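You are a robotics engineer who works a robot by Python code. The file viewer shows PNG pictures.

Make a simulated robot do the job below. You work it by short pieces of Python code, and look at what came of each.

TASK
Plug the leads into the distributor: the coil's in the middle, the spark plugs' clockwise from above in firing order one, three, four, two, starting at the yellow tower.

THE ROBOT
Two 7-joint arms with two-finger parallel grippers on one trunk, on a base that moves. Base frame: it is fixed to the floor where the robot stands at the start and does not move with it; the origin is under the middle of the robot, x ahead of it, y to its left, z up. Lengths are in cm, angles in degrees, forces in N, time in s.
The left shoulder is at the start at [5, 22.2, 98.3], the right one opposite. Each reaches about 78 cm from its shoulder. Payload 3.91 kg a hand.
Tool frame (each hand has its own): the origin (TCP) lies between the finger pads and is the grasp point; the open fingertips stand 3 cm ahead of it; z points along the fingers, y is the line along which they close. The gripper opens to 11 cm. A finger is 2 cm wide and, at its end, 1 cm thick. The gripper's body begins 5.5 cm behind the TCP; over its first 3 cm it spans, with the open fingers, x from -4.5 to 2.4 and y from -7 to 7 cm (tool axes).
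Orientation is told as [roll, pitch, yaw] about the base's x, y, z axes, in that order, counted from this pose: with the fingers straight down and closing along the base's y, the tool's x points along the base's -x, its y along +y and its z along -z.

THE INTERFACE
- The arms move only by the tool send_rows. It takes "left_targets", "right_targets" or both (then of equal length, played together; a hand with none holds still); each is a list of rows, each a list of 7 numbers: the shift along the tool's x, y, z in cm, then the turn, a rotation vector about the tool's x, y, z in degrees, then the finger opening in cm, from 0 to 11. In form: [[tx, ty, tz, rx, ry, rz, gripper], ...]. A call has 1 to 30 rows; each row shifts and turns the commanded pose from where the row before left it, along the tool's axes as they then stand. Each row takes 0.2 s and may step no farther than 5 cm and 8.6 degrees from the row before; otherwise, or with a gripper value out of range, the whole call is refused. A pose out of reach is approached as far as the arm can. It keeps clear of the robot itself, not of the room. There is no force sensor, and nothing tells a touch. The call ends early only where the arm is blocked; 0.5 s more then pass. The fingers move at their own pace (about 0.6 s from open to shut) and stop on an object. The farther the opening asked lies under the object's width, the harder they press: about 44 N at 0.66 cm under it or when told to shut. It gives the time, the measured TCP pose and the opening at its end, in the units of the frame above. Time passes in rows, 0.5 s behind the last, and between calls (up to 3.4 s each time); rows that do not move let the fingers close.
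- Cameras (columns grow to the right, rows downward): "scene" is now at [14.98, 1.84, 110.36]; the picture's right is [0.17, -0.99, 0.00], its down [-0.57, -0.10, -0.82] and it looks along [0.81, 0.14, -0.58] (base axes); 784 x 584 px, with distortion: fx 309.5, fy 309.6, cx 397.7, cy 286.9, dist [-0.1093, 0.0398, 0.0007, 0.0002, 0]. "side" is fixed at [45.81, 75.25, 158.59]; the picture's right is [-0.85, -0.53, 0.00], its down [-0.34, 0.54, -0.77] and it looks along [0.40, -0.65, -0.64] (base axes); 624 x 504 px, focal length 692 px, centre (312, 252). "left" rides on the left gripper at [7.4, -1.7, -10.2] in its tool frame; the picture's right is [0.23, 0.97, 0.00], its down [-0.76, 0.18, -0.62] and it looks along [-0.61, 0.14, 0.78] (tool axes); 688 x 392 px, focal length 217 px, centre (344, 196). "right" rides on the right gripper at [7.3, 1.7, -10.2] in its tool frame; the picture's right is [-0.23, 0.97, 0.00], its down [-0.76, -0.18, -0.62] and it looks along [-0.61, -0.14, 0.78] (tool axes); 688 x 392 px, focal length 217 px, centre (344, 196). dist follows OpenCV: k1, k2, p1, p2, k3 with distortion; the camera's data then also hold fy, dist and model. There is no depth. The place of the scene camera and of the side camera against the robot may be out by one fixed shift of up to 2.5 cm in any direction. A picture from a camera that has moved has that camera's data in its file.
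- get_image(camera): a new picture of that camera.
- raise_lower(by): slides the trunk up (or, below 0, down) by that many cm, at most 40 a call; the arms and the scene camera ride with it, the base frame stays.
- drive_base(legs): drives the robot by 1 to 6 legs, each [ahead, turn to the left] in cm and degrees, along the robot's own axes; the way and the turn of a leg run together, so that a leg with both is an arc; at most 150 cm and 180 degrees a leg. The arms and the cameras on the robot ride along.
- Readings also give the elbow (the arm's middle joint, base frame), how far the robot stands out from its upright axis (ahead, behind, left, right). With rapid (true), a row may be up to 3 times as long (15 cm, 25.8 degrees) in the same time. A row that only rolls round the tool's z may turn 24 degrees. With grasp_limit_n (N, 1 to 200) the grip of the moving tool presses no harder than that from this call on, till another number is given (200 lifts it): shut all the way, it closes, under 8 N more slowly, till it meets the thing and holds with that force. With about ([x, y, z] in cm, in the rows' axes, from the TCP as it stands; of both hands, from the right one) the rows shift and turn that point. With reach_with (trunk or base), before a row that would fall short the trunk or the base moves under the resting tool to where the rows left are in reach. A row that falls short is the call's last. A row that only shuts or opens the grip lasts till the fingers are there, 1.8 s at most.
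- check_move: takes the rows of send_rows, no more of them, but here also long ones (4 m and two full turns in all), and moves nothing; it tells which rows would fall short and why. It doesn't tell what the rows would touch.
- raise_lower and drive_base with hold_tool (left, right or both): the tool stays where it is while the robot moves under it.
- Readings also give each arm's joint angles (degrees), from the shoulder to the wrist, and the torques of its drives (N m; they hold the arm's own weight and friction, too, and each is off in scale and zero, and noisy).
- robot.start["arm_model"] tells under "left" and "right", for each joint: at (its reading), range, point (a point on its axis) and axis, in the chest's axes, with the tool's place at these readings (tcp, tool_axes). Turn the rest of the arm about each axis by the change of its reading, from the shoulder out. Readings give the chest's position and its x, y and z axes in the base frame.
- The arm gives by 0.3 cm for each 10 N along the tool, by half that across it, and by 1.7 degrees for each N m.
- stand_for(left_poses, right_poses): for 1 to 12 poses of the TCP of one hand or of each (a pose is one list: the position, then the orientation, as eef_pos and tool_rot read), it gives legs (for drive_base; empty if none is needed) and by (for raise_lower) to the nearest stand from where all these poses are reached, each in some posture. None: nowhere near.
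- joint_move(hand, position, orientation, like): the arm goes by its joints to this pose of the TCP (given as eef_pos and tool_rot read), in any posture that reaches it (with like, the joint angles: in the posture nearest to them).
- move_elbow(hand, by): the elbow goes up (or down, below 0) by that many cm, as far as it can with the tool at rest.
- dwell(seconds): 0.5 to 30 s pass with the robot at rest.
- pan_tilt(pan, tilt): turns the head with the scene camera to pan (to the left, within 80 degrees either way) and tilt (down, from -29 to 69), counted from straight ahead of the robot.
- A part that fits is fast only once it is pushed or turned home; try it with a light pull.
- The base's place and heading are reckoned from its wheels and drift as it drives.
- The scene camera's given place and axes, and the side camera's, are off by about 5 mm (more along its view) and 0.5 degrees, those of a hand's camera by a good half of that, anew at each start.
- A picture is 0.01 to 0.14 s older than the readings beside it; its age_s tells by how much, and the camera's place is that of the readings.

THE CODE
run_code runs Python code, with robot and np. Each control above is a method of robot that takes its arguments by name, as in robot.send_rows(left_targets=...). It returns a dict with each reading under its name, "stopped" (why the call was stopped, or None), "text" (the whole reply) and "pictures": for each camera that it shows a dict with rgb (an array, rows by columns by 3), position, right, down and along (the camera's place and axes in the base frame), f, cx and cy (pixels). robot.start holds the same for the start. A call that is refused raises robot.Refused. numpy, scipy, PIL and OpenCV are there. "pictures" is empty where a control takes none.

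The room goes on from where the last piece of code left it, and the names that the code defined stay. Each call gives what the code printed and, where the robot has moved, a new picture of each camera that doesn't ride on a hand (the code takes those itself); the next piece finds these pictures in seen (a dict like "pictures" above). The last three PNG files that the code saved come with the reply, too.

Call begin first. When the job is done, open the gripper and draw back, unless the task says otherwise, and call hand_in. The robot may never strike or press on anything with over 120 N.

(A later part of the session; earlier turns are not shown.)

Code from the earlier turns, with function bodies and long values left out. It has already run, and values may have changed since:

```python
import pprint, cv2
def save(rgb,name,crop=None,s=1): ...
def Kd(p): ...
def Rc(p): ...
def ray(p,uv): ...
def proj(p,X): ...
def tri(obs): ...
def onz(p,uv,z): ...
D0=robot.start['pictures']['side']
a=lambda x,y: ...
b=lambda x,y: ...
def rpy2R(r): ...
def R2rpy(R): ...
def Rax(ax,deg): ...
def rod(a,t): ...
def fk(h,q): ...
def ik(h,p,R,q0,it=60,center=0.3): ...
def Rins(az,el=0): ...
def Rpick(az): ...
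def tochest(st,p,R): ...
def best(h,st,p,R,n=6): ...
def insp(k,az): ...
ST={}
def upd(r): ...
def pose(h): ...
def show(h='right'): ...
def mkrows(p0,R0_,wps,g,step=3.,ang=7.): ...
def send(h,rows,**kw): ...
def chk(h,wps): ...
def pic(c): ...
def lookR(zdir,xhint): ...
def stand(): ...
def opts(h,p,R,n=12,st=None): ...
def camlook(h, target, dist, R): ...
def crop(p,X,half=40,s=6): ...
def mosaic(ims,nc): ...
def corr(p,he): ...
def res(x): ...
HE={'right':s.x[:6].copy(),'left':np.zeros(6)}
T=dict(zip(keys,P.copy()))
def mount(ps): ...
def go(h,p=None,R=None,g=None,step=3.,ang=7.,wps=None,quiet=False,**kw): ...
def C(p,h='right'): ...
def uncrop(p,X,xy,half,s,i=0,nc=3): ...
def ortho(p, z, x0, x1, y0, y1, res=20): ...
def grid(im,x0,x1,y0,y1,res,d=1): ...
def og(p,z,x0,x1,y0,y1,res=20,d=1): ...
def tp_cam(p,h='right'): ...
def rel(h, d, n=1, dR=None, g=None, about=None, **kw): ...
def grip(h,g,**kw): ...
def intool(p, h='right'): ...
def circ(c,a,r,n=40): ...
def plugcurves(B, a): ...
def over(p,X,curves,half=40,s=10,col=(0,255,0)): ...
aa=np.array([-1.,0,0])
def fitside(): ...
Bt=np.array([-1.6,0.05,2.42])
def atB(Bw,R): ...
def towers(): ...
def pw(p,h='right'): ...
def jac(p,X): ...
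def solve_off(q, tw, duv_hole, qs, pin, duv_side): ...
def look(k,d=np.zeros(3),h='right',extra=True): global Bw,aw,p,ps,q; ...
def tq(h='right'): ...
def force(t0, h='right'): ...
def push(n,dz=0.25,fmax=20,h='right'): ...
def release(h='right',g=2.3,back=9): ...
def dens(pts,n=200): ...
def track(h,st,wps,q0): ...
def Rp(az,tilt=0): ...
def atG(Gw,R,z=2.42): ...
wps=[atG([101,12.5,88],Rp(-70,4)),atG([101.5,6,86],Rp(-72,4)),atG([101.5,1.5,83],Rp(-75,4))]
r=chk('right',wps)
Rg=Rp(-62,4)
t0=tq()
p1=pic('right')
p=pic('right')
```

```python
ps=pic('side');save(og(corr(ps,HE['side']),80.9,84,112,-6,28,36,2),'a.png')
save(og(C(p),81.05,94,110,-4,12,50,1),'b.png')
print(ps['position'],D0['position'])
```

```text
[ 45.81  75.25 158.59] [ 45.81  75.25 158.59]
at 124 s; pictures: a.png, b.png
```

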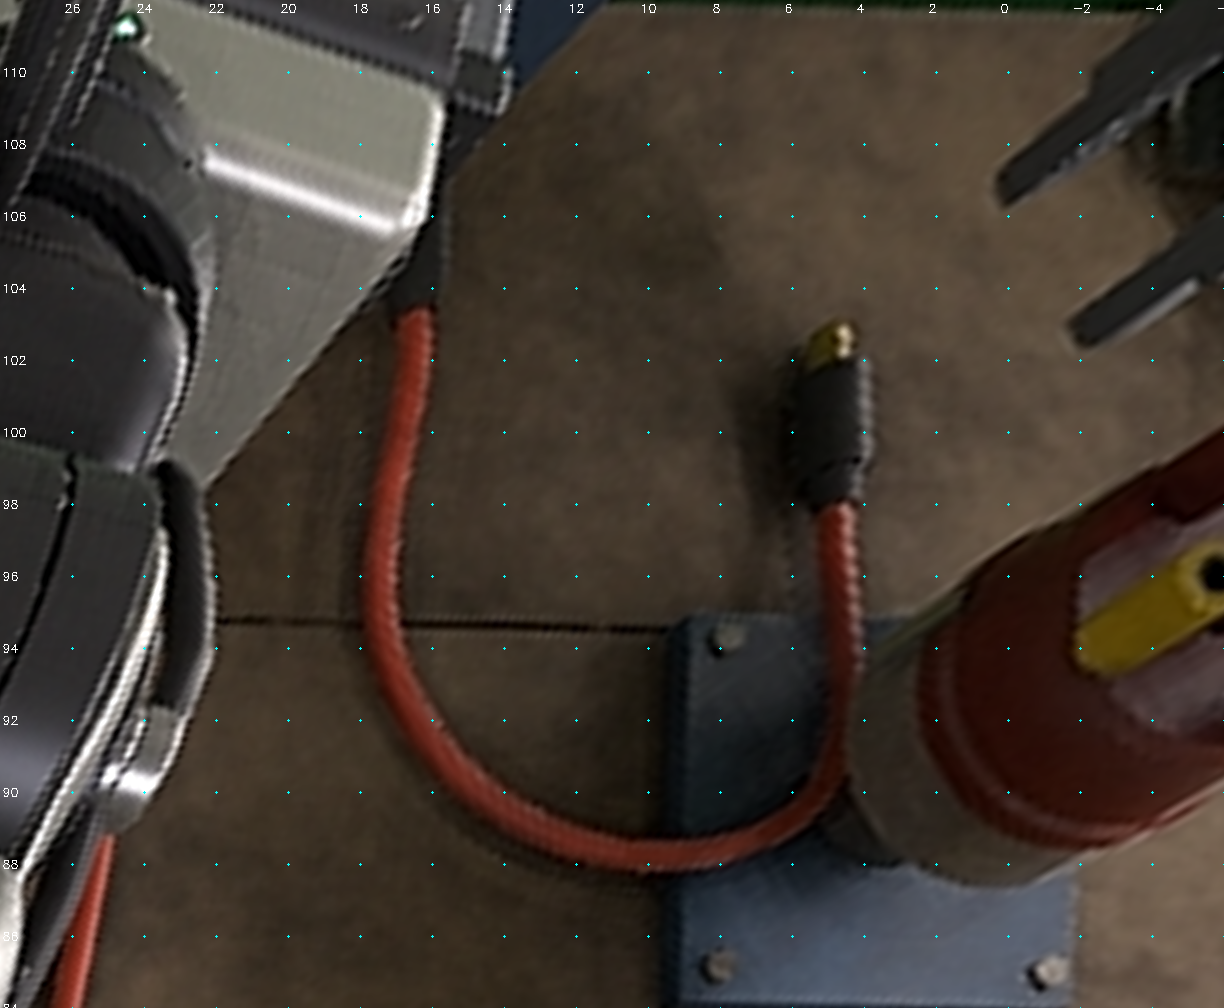

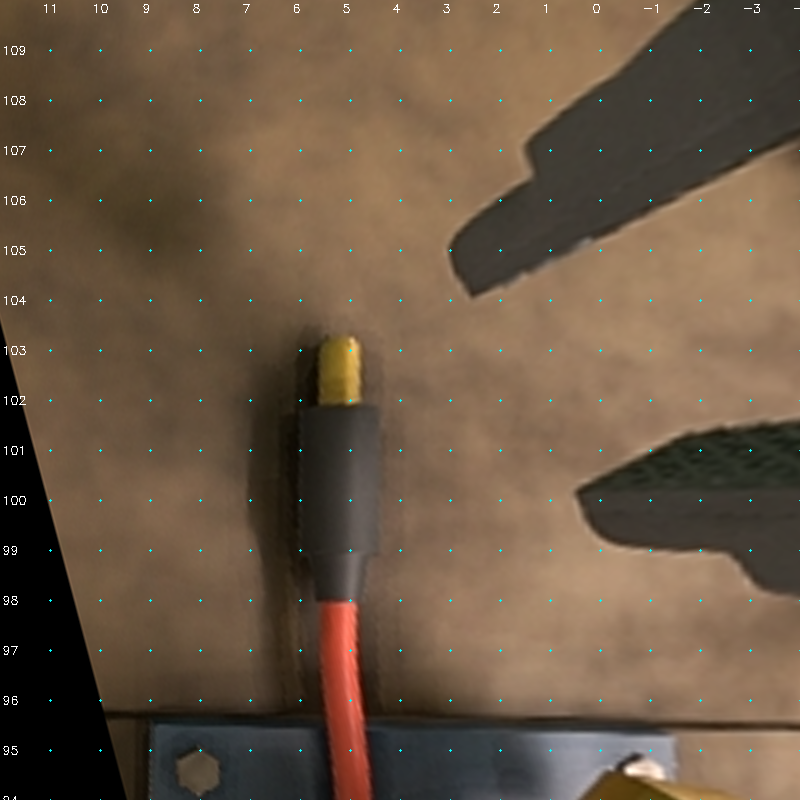

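```python
def insp(k,az,el=0): R=Rins(az,el); return T[k]+[0,0,3]-2.45*R[:,2],R
def table(sts,poses,h='right'):
  for st in sts:
    print(st)
    for k,(p_,R) in poses.items():
        o=best(h,st,p_,R,8);s=[]
        for sg in(1,-1):
            oo=[x for x in o if x[1][5]*sg>0]
            if oo: a_,b_,c_=oo[0]; s.append((round(a_),b_.round().astype(int).tolist(),c_.round().astype(int).tolist()))
        print('  ',k,s)
table([(42,13.5,25,106.4)],{'re4':atG([100.4,5.2,81],Rp(-35)),'pk4':atG([103,-2,81],Rp(-45)),'pk3':atG([99,12,81],Rp(-20)),'over':atG([92,2,100],Rp(-140,0)),'i3':insp('3',120),'i4':insp('4',40),'p3':atG([73.8,10,81],Rp(-87))})
table([(28,7,25,106.4)],{'p1':atG([64,9,81],Rp(-90)),'p2':atG([70,7.5,81],Rp(-90)),'p3':atG([73.8,10,81],Rp(-87)),'i1':insp('1',10),'i2':insp('2',19)})
```

```text
(42, 13.5, 25, 106.4)
   re4 [(34, [93, 54, -102, 86, -87, 81, -89], [83, -17, 107]), (22, [72, 53, -72, 86, 79, -93, 90], [82, -17, 101])]
   pk4 [(34, [92, 61, -101, 80, -87, 81, -91], [81, -20, 107]), (23, [72, 60, -71, 80, 81, -92, 89], [81, -20, 102])]
   pk3 [(35, [93, 44, -102, 84, -87, 80, -96], [85, -13, 107]), (19, [72, 43, -70, 84, 76, -96, 82], [84, -13, 100])]
   over [(21, [-28, 126, 38, 103, -59, 87, 17], [75, -21, 122]), (10, [119, 64, -98, 103, 107, -105, -155], [79, -22, 113])]
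   i3 [(21, [46, 68, -50, 74, -14, 94, -96], [76, -25, 99]), (12, [28, 52, -8, 74, 143, -103, 102], [75, -21, 91])]
   i4 [(2, [5, 116, -56, 142, 106, 58, 155], [68, -29, 118]), (2, [-58, 49, 40, 142, -10, -5, -112], [52, -32, 95])]
   p3 [(3, [-54, 141, 41, 141, 90, -54, -158], [82, -12, 119])]
(28, 7, 25, 106.4)
   p1 [(9, [79, 44, -86, 126, 81, -91, -163], [70, -19, 102])]
   p2 []
   p3 [(9, [121, 30, -138, 106, -69, 54, -10], [69, -13, 119]), (4, [54, 35, -52, 106, 65, -111, 168], [68, -17, 93])]
   i1 [(15, [13, 22, -17, 124, 149, 57, 46], [54, -17, 80]), (20, [30, 47, -44, 124, -28, -72, -106], [62, -25, 89])]
   i2 [(7, [10, 55, -24, 131, 157, 54, 72], [56, -31, 89]), (13, [16, 61, -33, 131, -25, -58, -99], [58, -32, 92])]
at 124 s; pictures: none, as the robot has not moved
```

```python
go('right',[97,2,105],Rp(-55),g=4.4)
r=upd(robot.drive_base(legs=[[0,15]]));show();print(ST['robot x, y, heading'],stand())
G=np.array([100.4,5.25,81.1]);Rg=Rp(-35,0)
wps=[atG(G+[0,3,20],Rg),atG(G+[0.5,1.5,8],Rg)]
r=chk('right',wps)
if 'every row' in r['text']:
    go('right',wps=wps);p=pic('right');save(p['rgb'],'a.png',None,1.5);save(og(C(p),81.05,94,110,-4,12,50,1),'b.png')
```

```text
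right [97.13, 1.94, 105.09] [0.1, -0.1, -55.2] gap 4.41 q [119.6, 10.3, -114.9, 49.6, -56.1, 95.4, -90.8] elb [72.51, -12.68, 120.19] chest [41.52, 13.32, 106.29] stopped None
right [98.17, 17.01, 104.88] [0.0, 0.0, -40.0] gap 4.41 q [119.5, 10.2, -114.9, 49.3, -56.1, 95.6, -90.9] elb [78.23, -3.61, 120.28] chest [41.51, 13.33, 106.29] stopped None
[41.81, 12.94, 15.2] (41.51, 13.33, np.float64(14.863135449198538), 106.29)
every row is in reach
right [100.96, 6.58, 91.51] [0.2, 0.0, -35.1] gap 4.41 q [110.9, 28.9, -120.1, 67.6, -65.3, 79.8, -98.4] elb [80.08, -13.01, 114.53] chest [41.52, 13.35, 106.02] stopped None
at 129 s; pictures: scene, side, a.png, b.png
```

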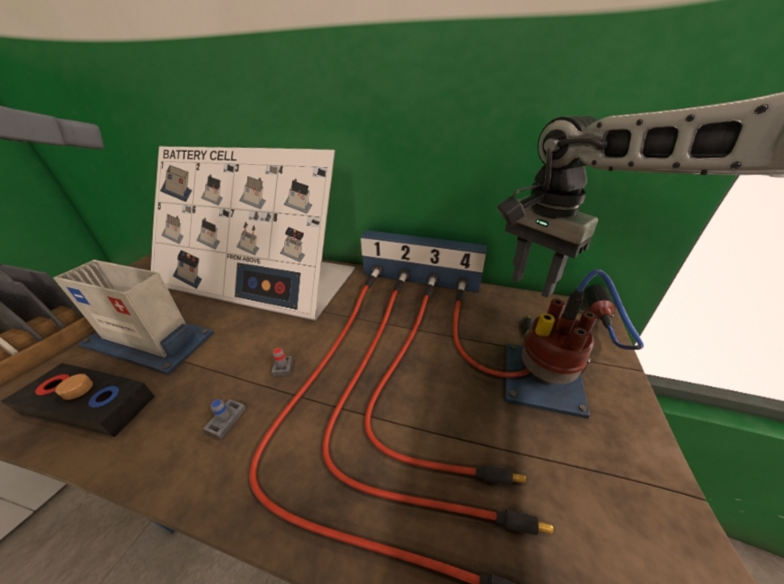

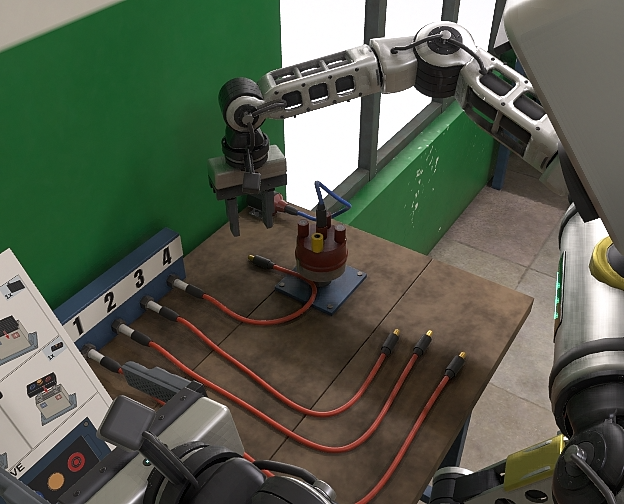

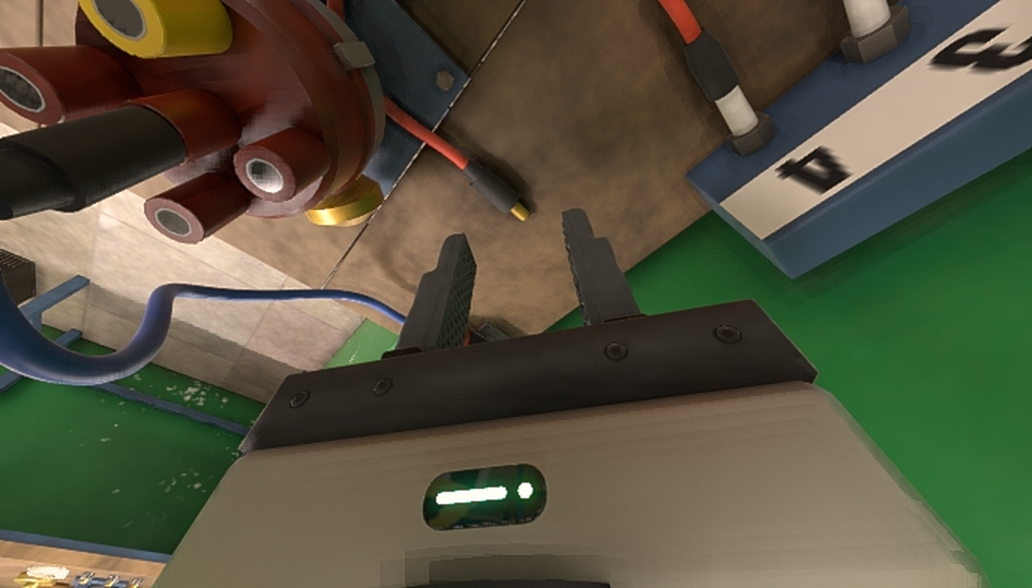

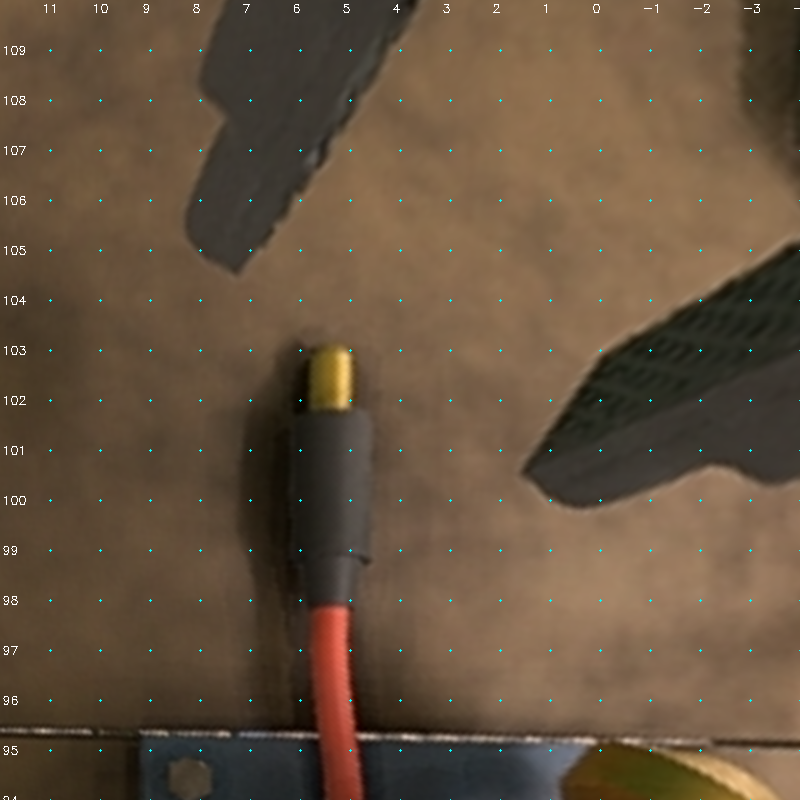

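```python
G=np.array([100.25,5.4,81.07])
go('right',*atG(G+[0,0,2],Rg),step=1.5);t0=tq()
def touchdown(zmin=83.35,h='right',fm=2.5,dz=0.15):
    global t0
    z=pose(h)[0][2]
    rel(h,[0,0,(83.85-z)],3);t0=tq(h)
    for i in range(6):
        rel(h,[0,0,-dz],1);F=force(t0,h);print('  td',pose(h)[0],F)
        if F[2]>fm or pose(h)[0][2]<zmin:break
touchdown(83.55)
p0=pic('right')
for g in (3.4,2.6,1.9,0): grip('right',g)
show();p1=pic('right')
save(mosaic([over(intool(q),[-0.3,0,2.4],plugcurves(Bt,aa),45,8) for q in(p0,p1)],2),'a.png')
```

```text
right [100.18, 5.51, 85.66] [0.2, 0.0, -35.1] gap 4.41 q [107.1, 31.1, -123.7, 72.1, -67.5, 72.0, -97.0] elb [80.12, -13.8, 112.83] chest [41.52, 13.35, 106.0] stopped None
  td [100.19   5.49  83.68] [-0.55 -0.32  1.35]
  td [100.13   5.37  83.43] [ 0.04 -0.28  0.72]
right [100.1, 5.34, 83.42] [0.1, 0.1, -34.7] gap 1.43 q [104.6, 30.9, -123.9, 71.7, -68.7, 69.9, -97.1] elb [80.06, -13.69, 111.56] chest [41.52, 13.34, 106.0] stopped None
at 137 s; pictures: scene, side, a.png
```

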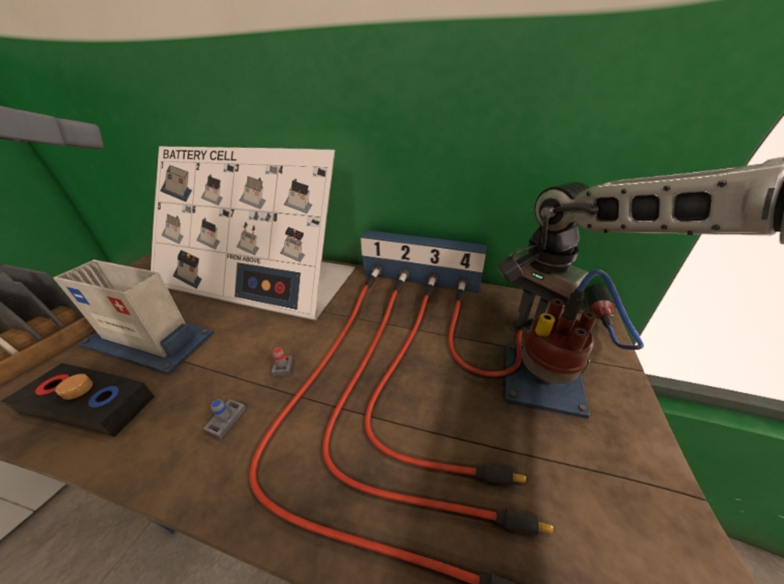

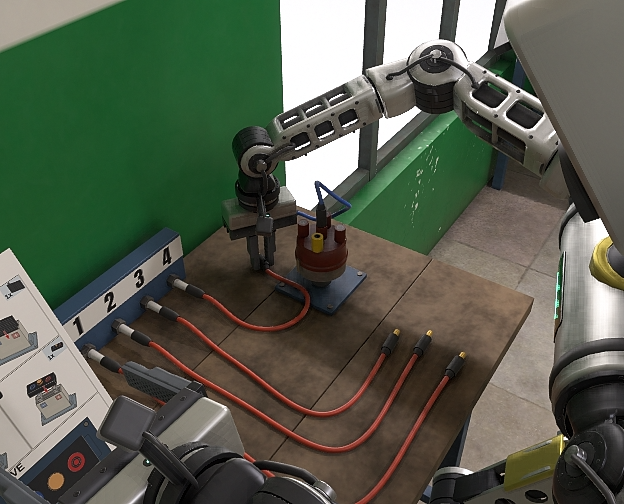

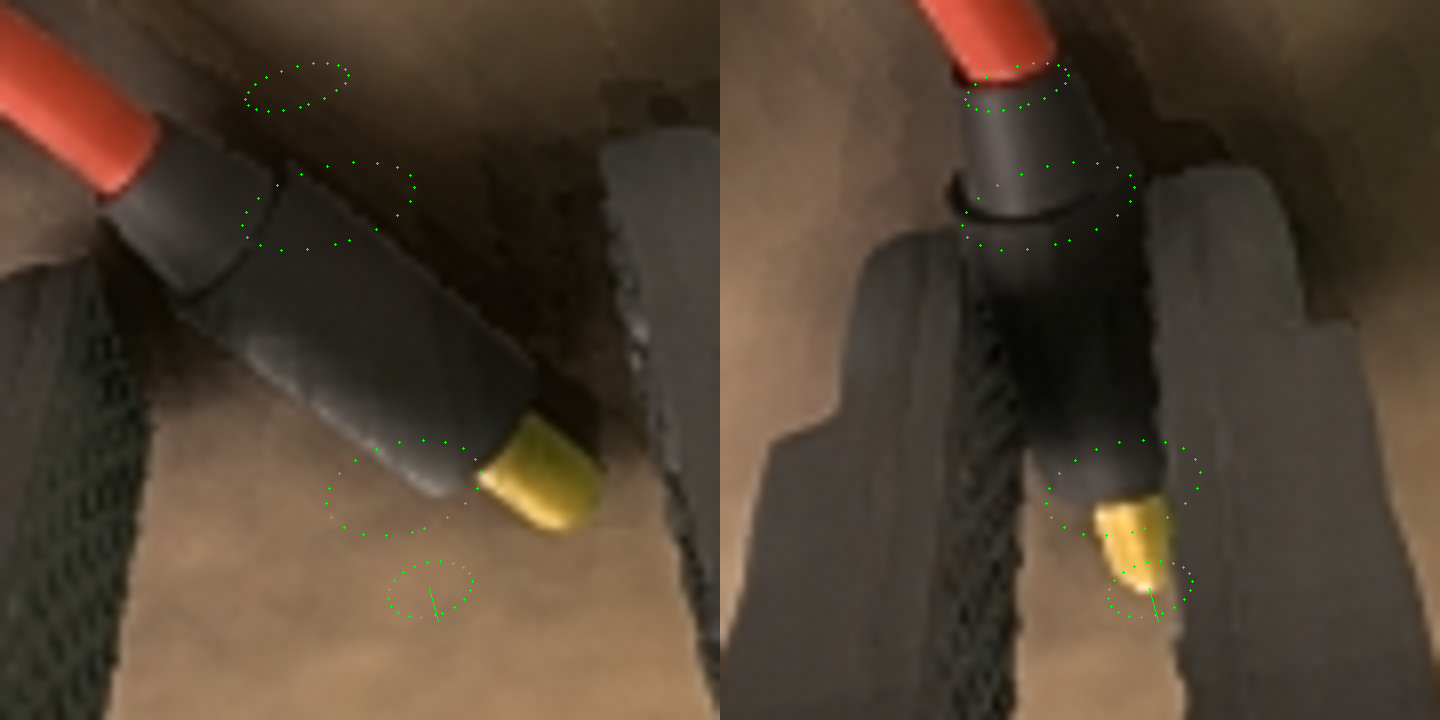

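```python
rel('right',[0.5,0,2.2],3)
Rg=Rp(-42)
go('right',wps=[atG([103.3,3,83.3],Rg),atG([103.3,-1.3,83],Rg)],step=1.5)
touchdown(83.5)
for g in (1.9,2.5,3.4): grip('right',g)
p1=pic('right');rel('right',[0,0,5],4);p=pic('right');show()
save(og(C(p),81.05,94,110,-7,11,50,1),'b.png')
ps=pic('side');save(og(corr(ps,HE['side']),80.9,84,112,-6,28,30,2),'a.png')
```

```text
right [103.32, -1.47, 85.44] [-0.3, -0.2, -41.9] gap 1.41 q [105.2, 36.5, -123.2, 64.8, -68.3, 74.5, -101.5] elb [79.88, -16.52, 111.4] chest [41.52, 13.36, 106.0] stopped None
  td [103.29  -1.34  83.53] [0.87 0.21 0.32]
  td [103.25  -1.51  83.42] [-0.04 -0.26  0.81]
right [103.38, -1.32, 88.37] [-0.2, -0.2, -41.9] gap 3.36 q [108.3, 36.5, -122.9, 64.8, -67.2, 77.5, -101.8] elb [79.41, -16.52, 112.94] chest [41.5, 13.34, 106.21] stopped None
at 149 s; pictures: scene, side, b.png, a.png
```

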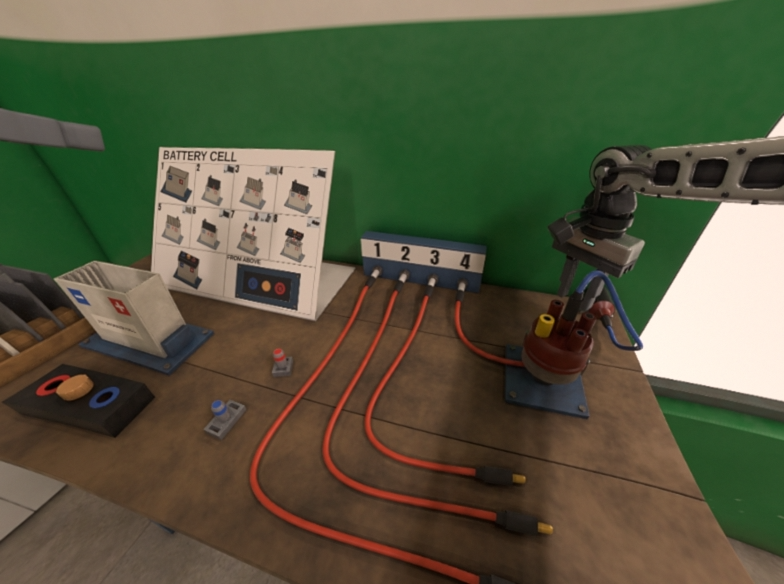

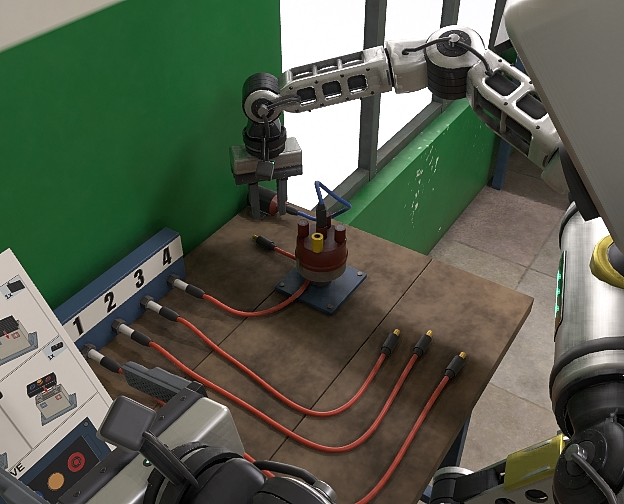

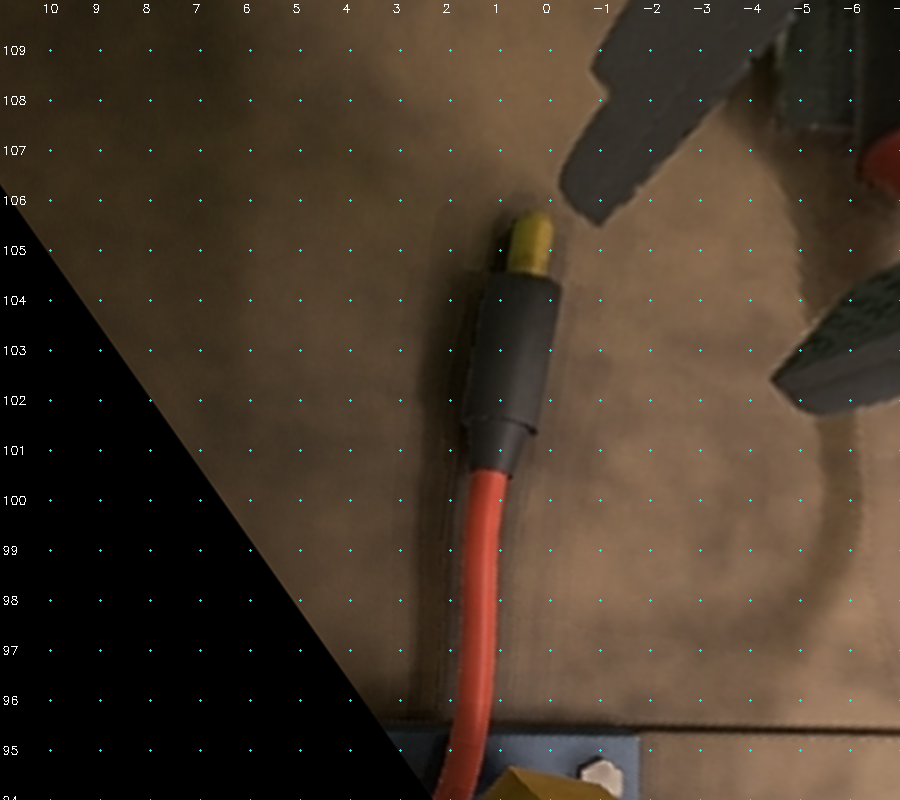

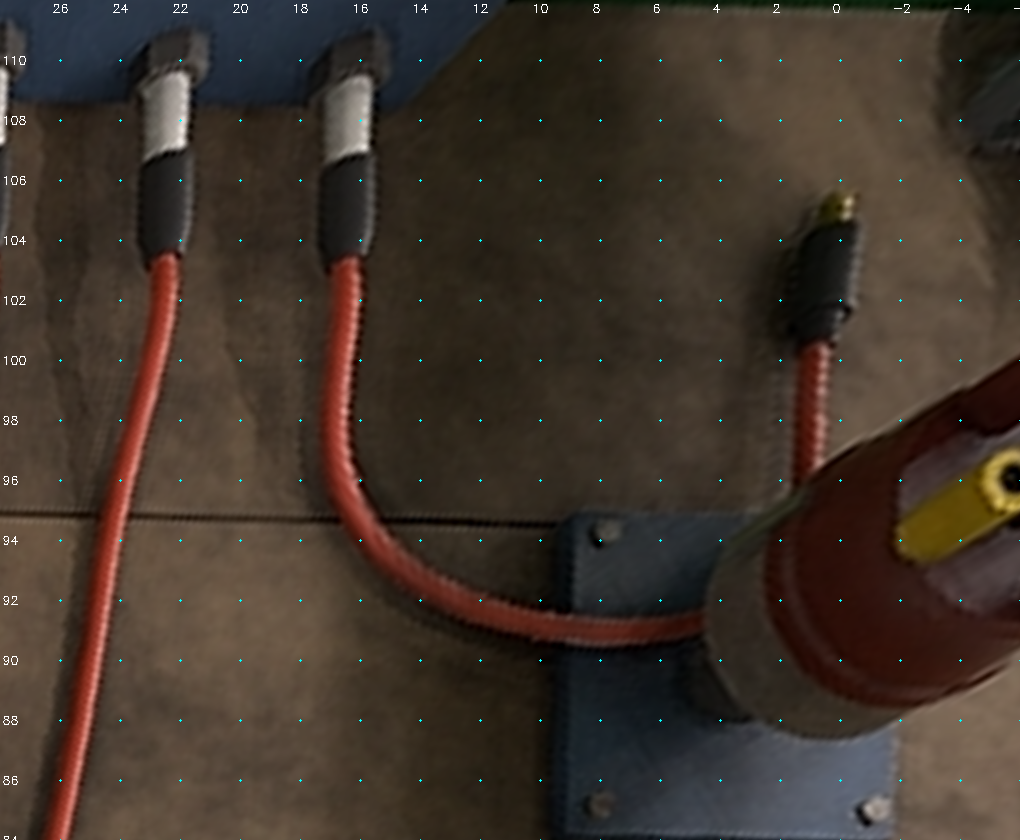

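```python
go('right',wps=[([102,2,104],Rp(-45)),([90,12,106],Rp(-75))],g=3.2)
r=upd(robot.drive_base(legs=[[-11,0]]));show();print(stand())
G=np.array([73.8,10.05,81.07]);Rg=Rp(-86)
wps=[atG(G+[0,0,16],Rg),atG(G+[0,0,4],Rg)]
r=chk('right',wps)
if 'every row' in r['text']:
    go('right',wps=wps);p=pic('right');save(og(C(p),81.07,G[0]-4,G[0]+4,G[1]-5,G[1]+5,70),'a.png')
```

```text
right [89.99, 11.98, 106.12] [0.0, 0.0, -75.2] gap 3.22 q [133.1, 26.0, -118.9, 83.2, -51.6, 89.0, -43.1] elb [75.02, -12.78, 124.29] chest [41.62, 13.22, 106.26] stopped None
right [79.4, 8.99, 106.06] [0.0, 0.1, -75.2] gap 3.22 q [133.1, 26.1, -118.9, 83.3, -51.6, 89.0, -43.2] elb [64.58, -15.65, 124.46] chest [30.79, 10.36, 106.27] stopped None
(30.79, 10.36, np.float64(14.85059003477624), 106.27)
every row is in reach
right [73.87, 10.14, 87.6] [0.1, -0.1, -85.7] gap 3.22 q [120.7, 26.4, -127.9, 106.9, -67.8, 62.2, -13.7] elb [67.69, -14.87, 119.57] chest [30.84, 10.46, 106.47] stopped None
at 156 s; pictures: scene, side, a.png
```

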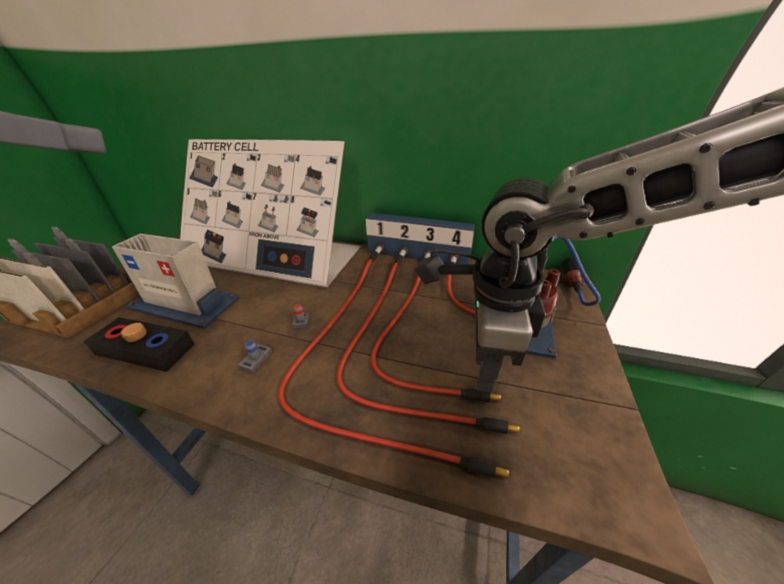

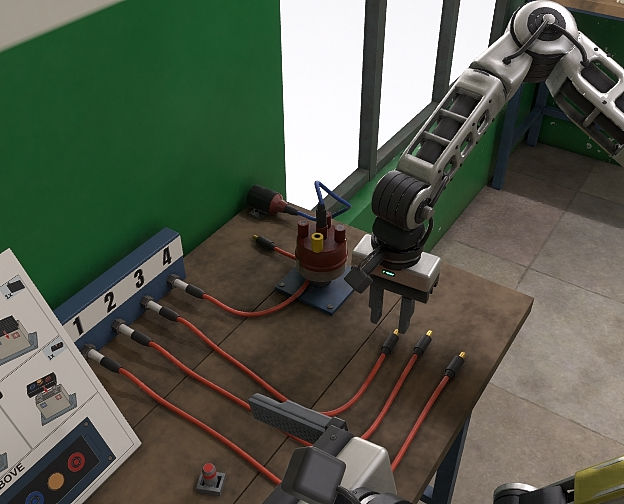

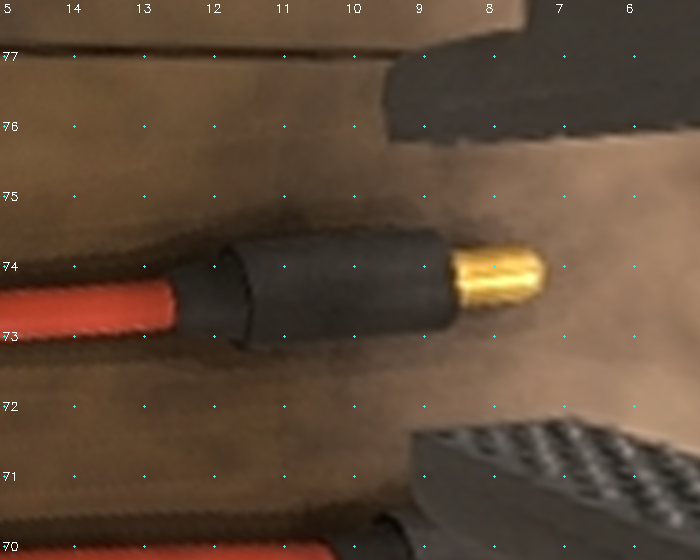

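```python
G=np.array([73.63,10.3,81.07]);Rg=Rp(-85.2)
go('right',*atG(G+[0,0,1.3],Rg),g=2.8,step=1.5)
touchdown(83.55)
for g in (2.0,0): grip('right',g)
show();p1=pic('right')
save(over(intool(p1),[-0.3,0,2.4],plugcurves(Bt,aa),45,8),'a.png')
rel('right',[0.5,0.5,4],4)
go('right',*atG([79,14,87],Rp(-65)),step=2)
r=upd(robot.drive_base(legs=[[9,0]]));show();print(stand())
```

```text
right [73.71, 10.26, 84.76] [0.0, -0.2, -85.4] gap 2.8 q [116.4, 26.2, -127.5, 107.0, -72.2, 60.8, -11.7] elb [68.75, -14.85, 117.12] chest [30.94, 10.37, 106.33] stopped None
  td [73.79 10.32 83.71] [-0.7  -0.18  0.85]
  td [73.69 10.31 83.48] [-0.4   0.3  -0.17]
right [73.69, 10.3, 83.47] [0.0, -0.1, -85.4] gap 1.41 q [114.9, 25.7, -128.3, 106.6, -73.6, 59.5, -11.2] elb [68.78, -14.18, 117.03] chest [30.95, 10.37, 106.33] stopped None
right [79.05, 14.06, 89.43] [0.1, 0.0, -65.0] gap 1.41 q [113.4, 21.3, -118.8, 89.0, -66.8, 71.9, -41.8] elb [69.27, -12.01, 116.71] chest [30.95, 10.37, 106.33] stopped None
right [87.82, 16.39, 89.49] [-0.3, 0.0, -65.1] gap 1.41 q [113.3, 21.3, -118.8, 88.7, -66.6, 72.1, -42.0] elb [78.03, -9.73, 116.73] chest [39.6, 12.7, 106.28] stopped None
(39.6, 12.7, np.float64(14.814425417448112), 106.28)
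at 164 s; pictures: scene, side, a.png
```

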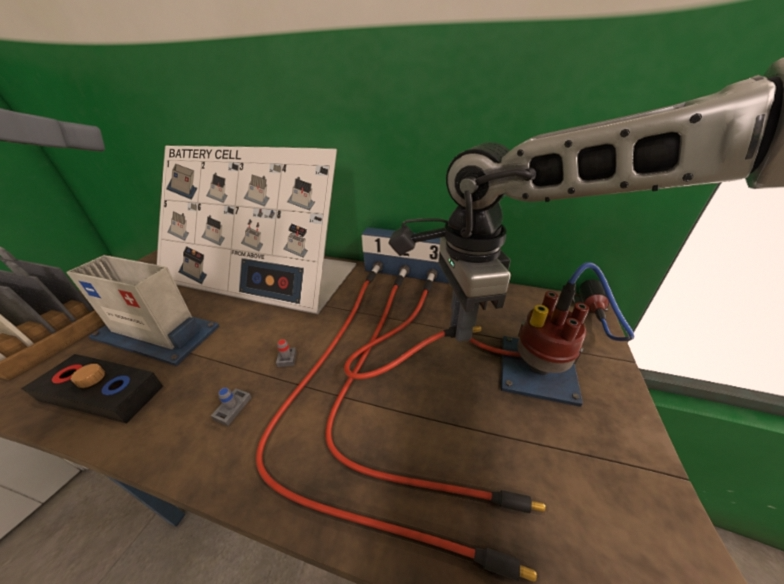

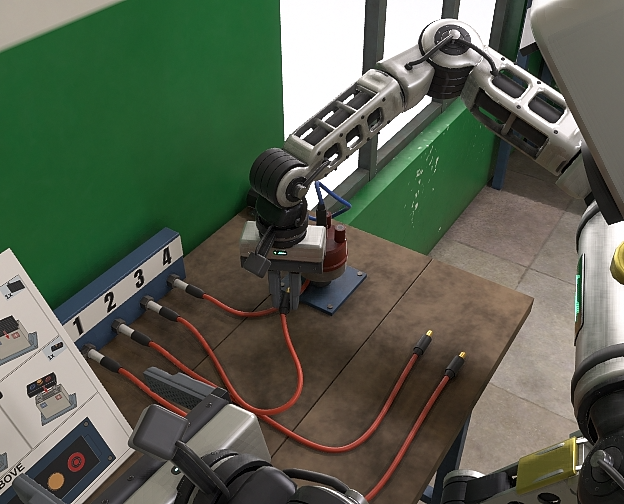

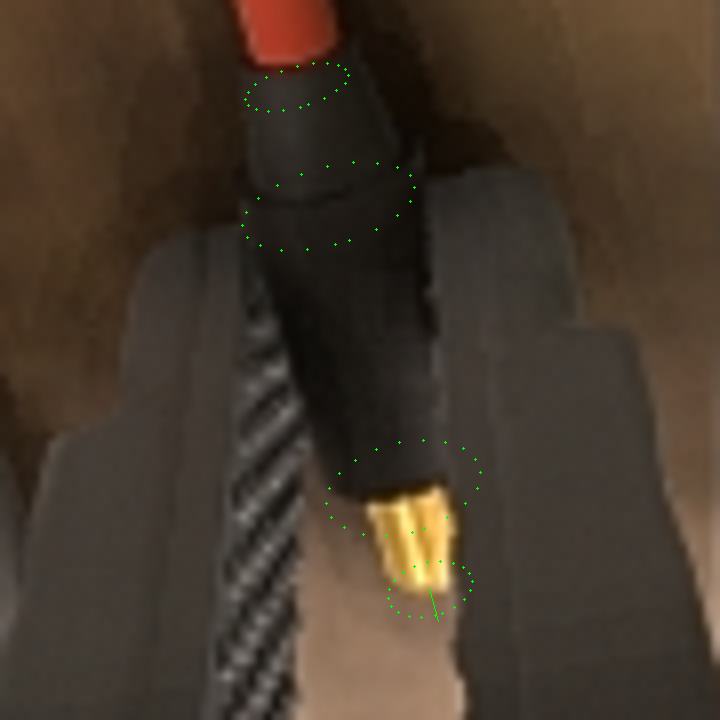

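```python
wps=[atG([96,15.5,87],Rp(-40)),atG([100.5,11,85],Rp(-20)),atG([100.5,10,83.2],Rp(-20))]
r=chk('right',wps)
if 'every row' in r['text']:
    go('right',wps=wps[:2],step=1.5);p=pic('right');save(p['rgb'],'a.png',None,1.5)
```

```text
every row is in reach
right [100.38, 10.78, 87.43] [0.4, -0.3, -20.3] gap 1.41 q [101.0, 20.9, -113.4, 57.2, -70.7, 79.2, -112.4] elb [79.62, -8.78, 111.03] chest [39.62, 12.7, 106.28] stopped None
at 172 s; pictures: scene, side, a.png
```

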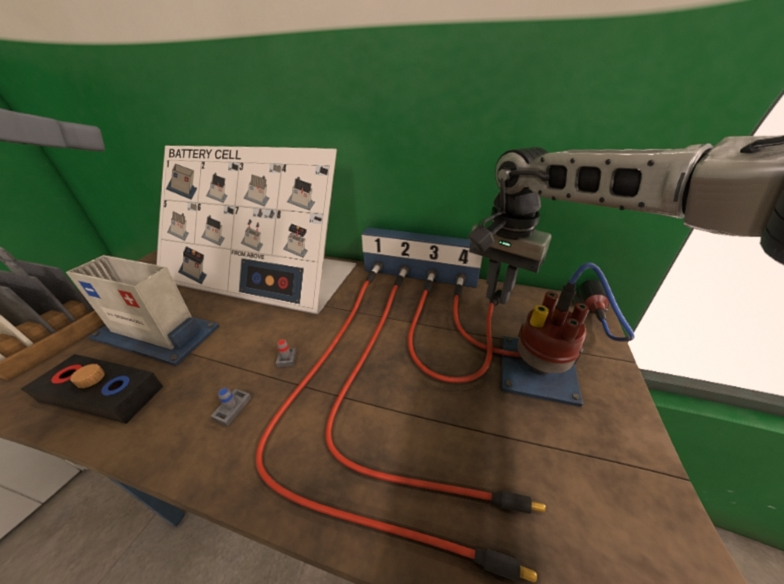

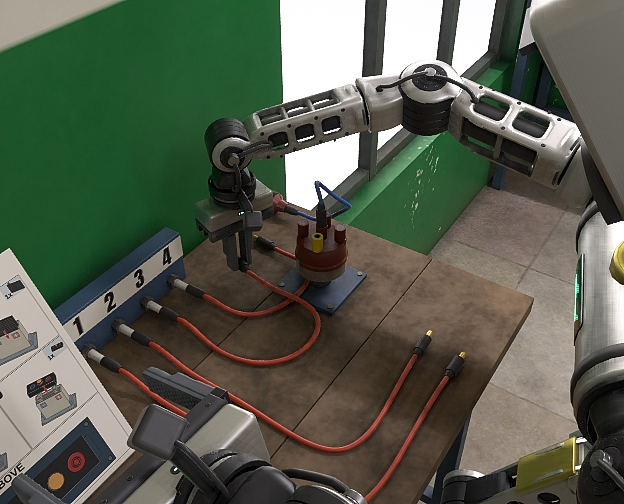

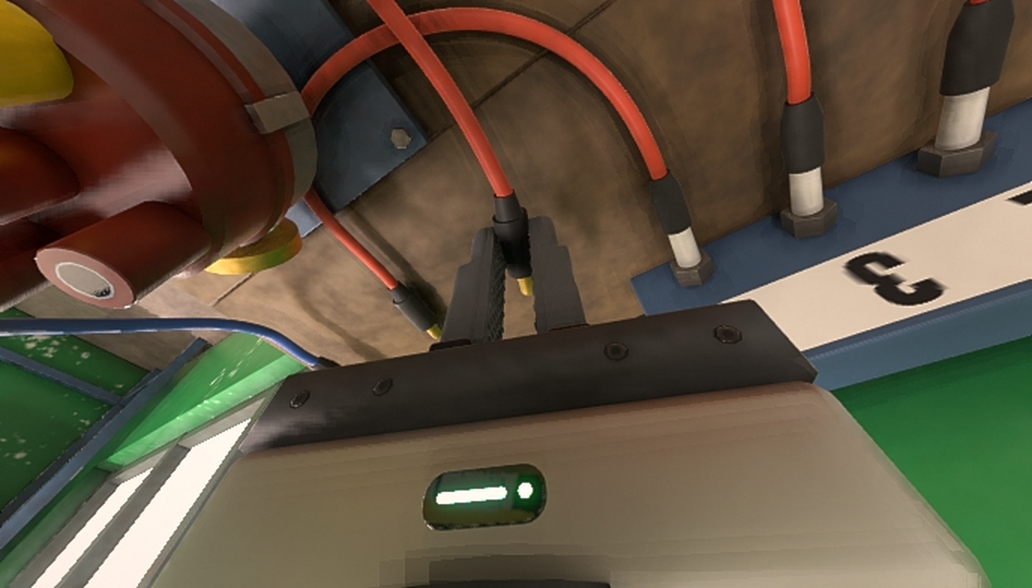

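```python
go('right',*atG([100.5,10.5,82.6],Rp(-15)),step=1.2)
touchdown(83.1)
for g in (1.9,2.5,3.4): grip('right',g)
p1=pic('right');rel('right',[0,0,5],4);p=pic('right');show()
save(og(C(p),81.05,94,110,-1,17,50,1),'b.png')
ps=pic('side');save(og(corr(ps,HE['side']),80.9,60,112,-6,40,20,2),'a.png')
```

```text
right [100.31, 10.53, 85.0] [0.1, 0.1, -14.8] gap 1.41 q [98.2, 20.7, -113.3, 56.3, -71.8, 77.6, -118.5] elb [79.71, -9.01, 109.34] chest [39.62, 12.7, 106.28] stopped None
  td [100.45  10.6   83.73] [-0.52 -0.16 -0.19]
  td [100.46  10.61  83.6 ] [ 0.9   1.08 -0.57]
  td [100.54  10.57  83.43] [-0.66 -0.01  2.61]
right [100.44, 10.63, 88.42] [-0.2, 0.0, -14.7] gap 3.4 q [102.3, 20.4, -113.9, 56.1, -69.4, 80.9, -118.8] elb [79.66, -8.72, 111.15] chest [39.54, 12.81, 106.04] stopped None
at 183 s; pictures: scene, side, b.png, a.png
```

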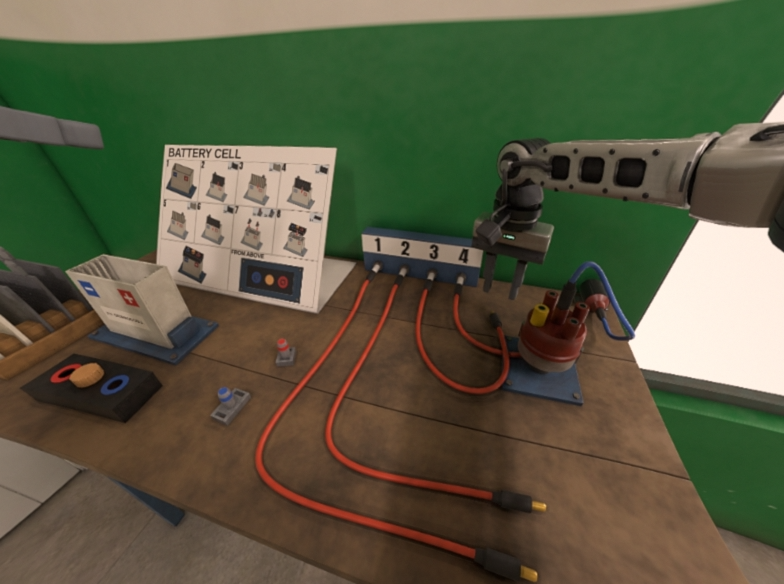

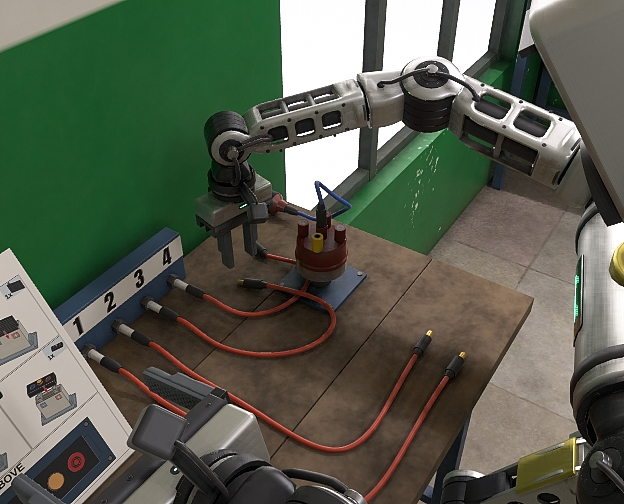

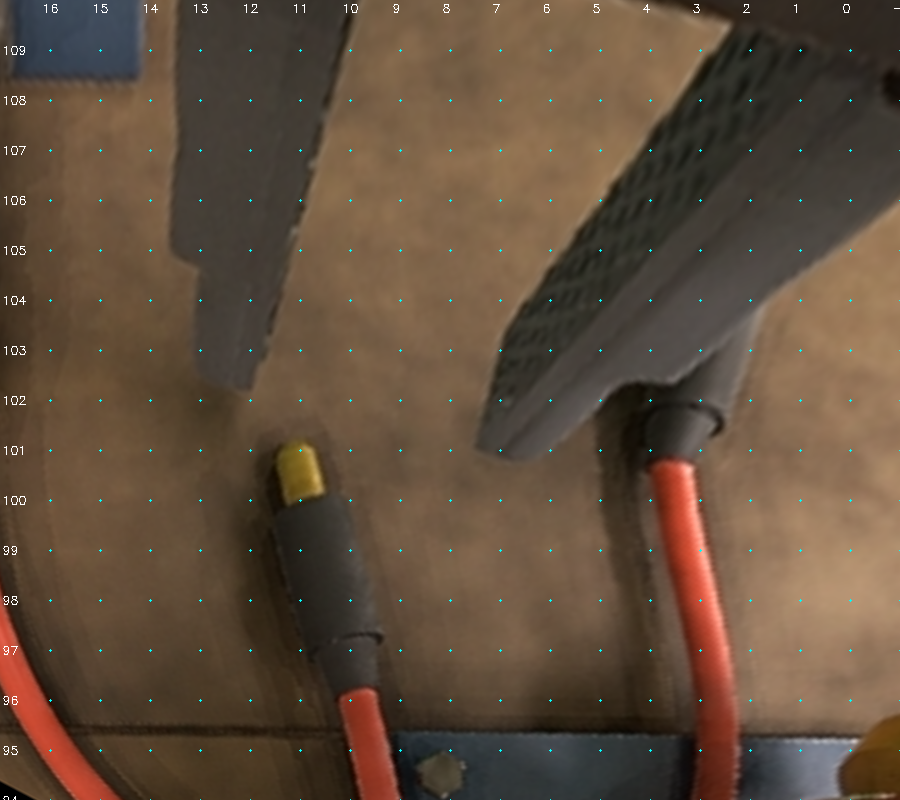

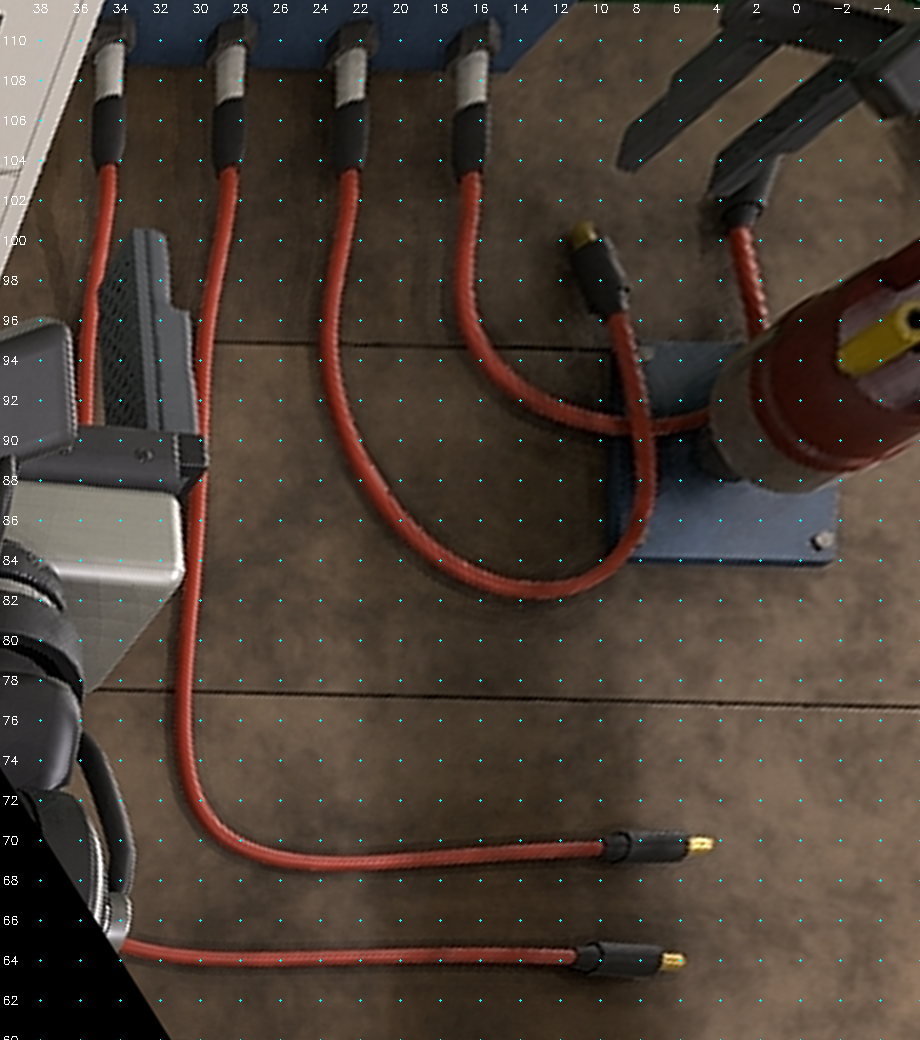

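```python
go('right',wps=[([100,11,104],Rp(-25)),([88,12,106],Rp(-80))],g=3.0)
r=upd(robot.drive_base(legs=[[-16,0]]));show();print(stand())
G=np.array([64.05,9.2,81.07]);Rg=Rp(-90)
wps=[atG(G+[0,0,16],Rg),atG(G+[0,0,4],Rg)]
r=chk('right',wps)
if 'every row' in r['text']:
    go('right',wps=wps);p=pic('right');save(og(C(p),81.07,G[0]-4,G[0]+4,G[1]-5,G[1]+5,70),'a.png')
```

```text
right [88.02, 11.88, 106.06] [0.1, 0.0, -80.0] gap 3.03 q [130.2, 26.1, -114.6, 82.7, -54.5, 90.9, -36.3] elb [74.1, -13.07, 123.38] chest [39.61, 12.78, 106.18] stopped None
right [72.71, 7.87, 105.98] [-0.3, -0.1, -79.9] gap 3.03 q [130.1, 26.0, -114.5, 82.3, -54.3, 91.3, -36.6] elb [58.46, -17.04, 123.09] chest [24.23, 8.67, 106.23] stopped None
(24.23, 8.67, np.float64(14.803347077780955), 106.23)
every row is in reach
right [64.05, 9.33, 87.49] [0.1, -0.2, -89.9] gap 3.03 q [120.8, 25.4, -125.5, 111.8, -69.6, 62.2, -2.8] elb [60.9, -16.42, 119.28] chest [24.19, 8.66, 106.28] stopped None
at 191 s; pictures: scene, side, a.png
```

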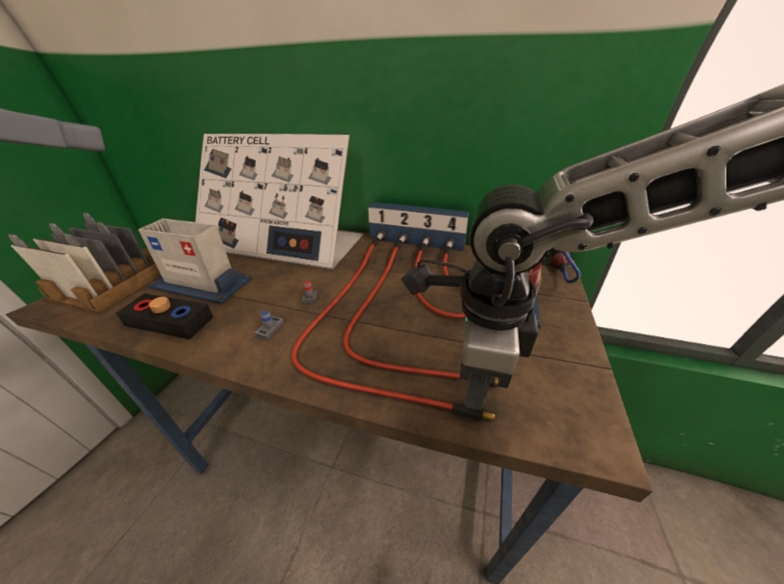

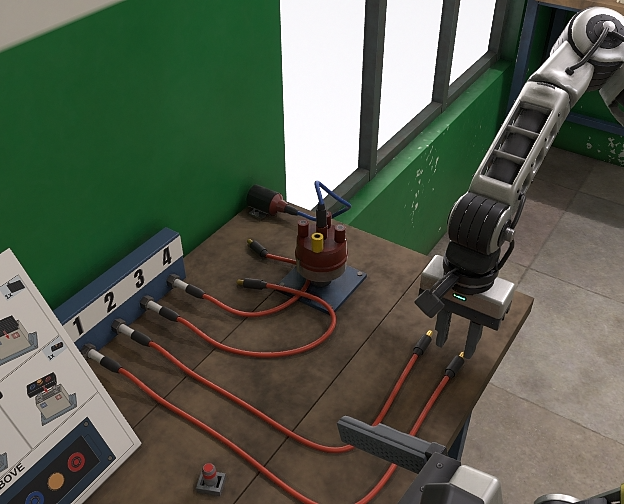

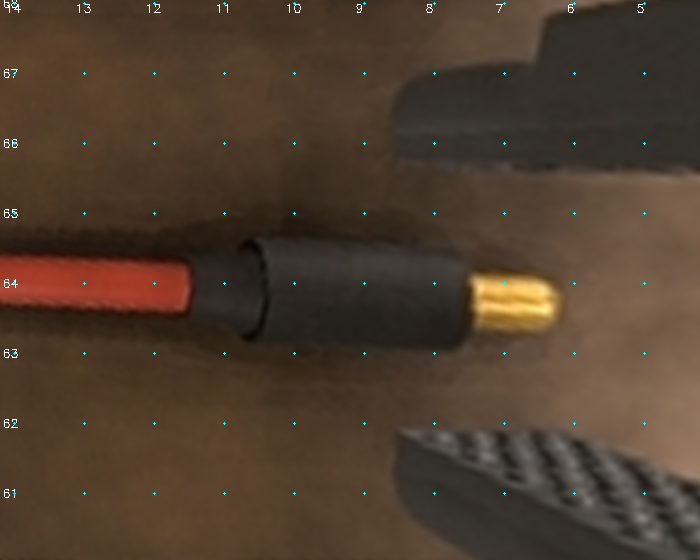

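```python
G=np.array([63.85,9.3,81.07]);Rg=Rp(-92.5)
go('right',*atG(G+[0,0,1.3],Rg),g=2.8,step=1.5)
touchdown(83.0)
p0=pic('right')
def toolortho(p,z=2.45,res=90):
    # plane z of the tool, x up, y to the right
    q=intool(p);xs=np.arange(3.5,-4,-1/res);ys=np.arange(-2.5,2.5,1/res);Y,X=np.meshgrid(ys,xs)
    uv=proj(q,np.c_[X.ravel(),Y.ravel(),np.full(X.size,z)]).reshape(*X.shape,2).astype(np.float32)
    im=cv2.remap(p['rgb'],uv[...,0],uv[...,1],cv2.INTER_CUBIC);im=(255*(im/255.)**0.7).astype(np.uint8)
    for x in np.arange(-3.5,3.6,.5):
        r_=int((3.5-x)*res);cv2.putText(im,'%g'%x,(2,r_+4),0,0.4,(255,255,255),1)
        for y in np.arange(-2,2.1,.5): cv2.circle(im,(int((y+2.5)*res),r_),1,(0,255,255),-1)
    return im
save(toolortho(p0,2.3),'a.png')
```

```text
right [63.88, 9.26, 84.86] [-0.1, 0.3, -92.5] gap 2.79 q [117.9, 24.5, -127.5, 112.2, -73.0, 58.6, 1.8] elb [61.51, -15.93, 118.35] chest [24.19, 8.66, 106.28] stopped None
  td [63.91  9.25 83.67] [ 1.2  -1.88  1.07]
  td [63.91  9.27 83.59] [ 2.   -1.2   0.17]
  td [63.79  9.33 83.41] [ 2.49 -0.59 -0.66]
  td [63.85  9.22 83.15] [ 1.09 -1.24 -0.09]
  td [63.86  9.34 83.08] [ 0.78 -1.69  0.83]
  td [63.89  9.31 82.95] [ 0.98 -2.85  3.5 ]
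at 196 s; pictures: scene, side, a.png
```

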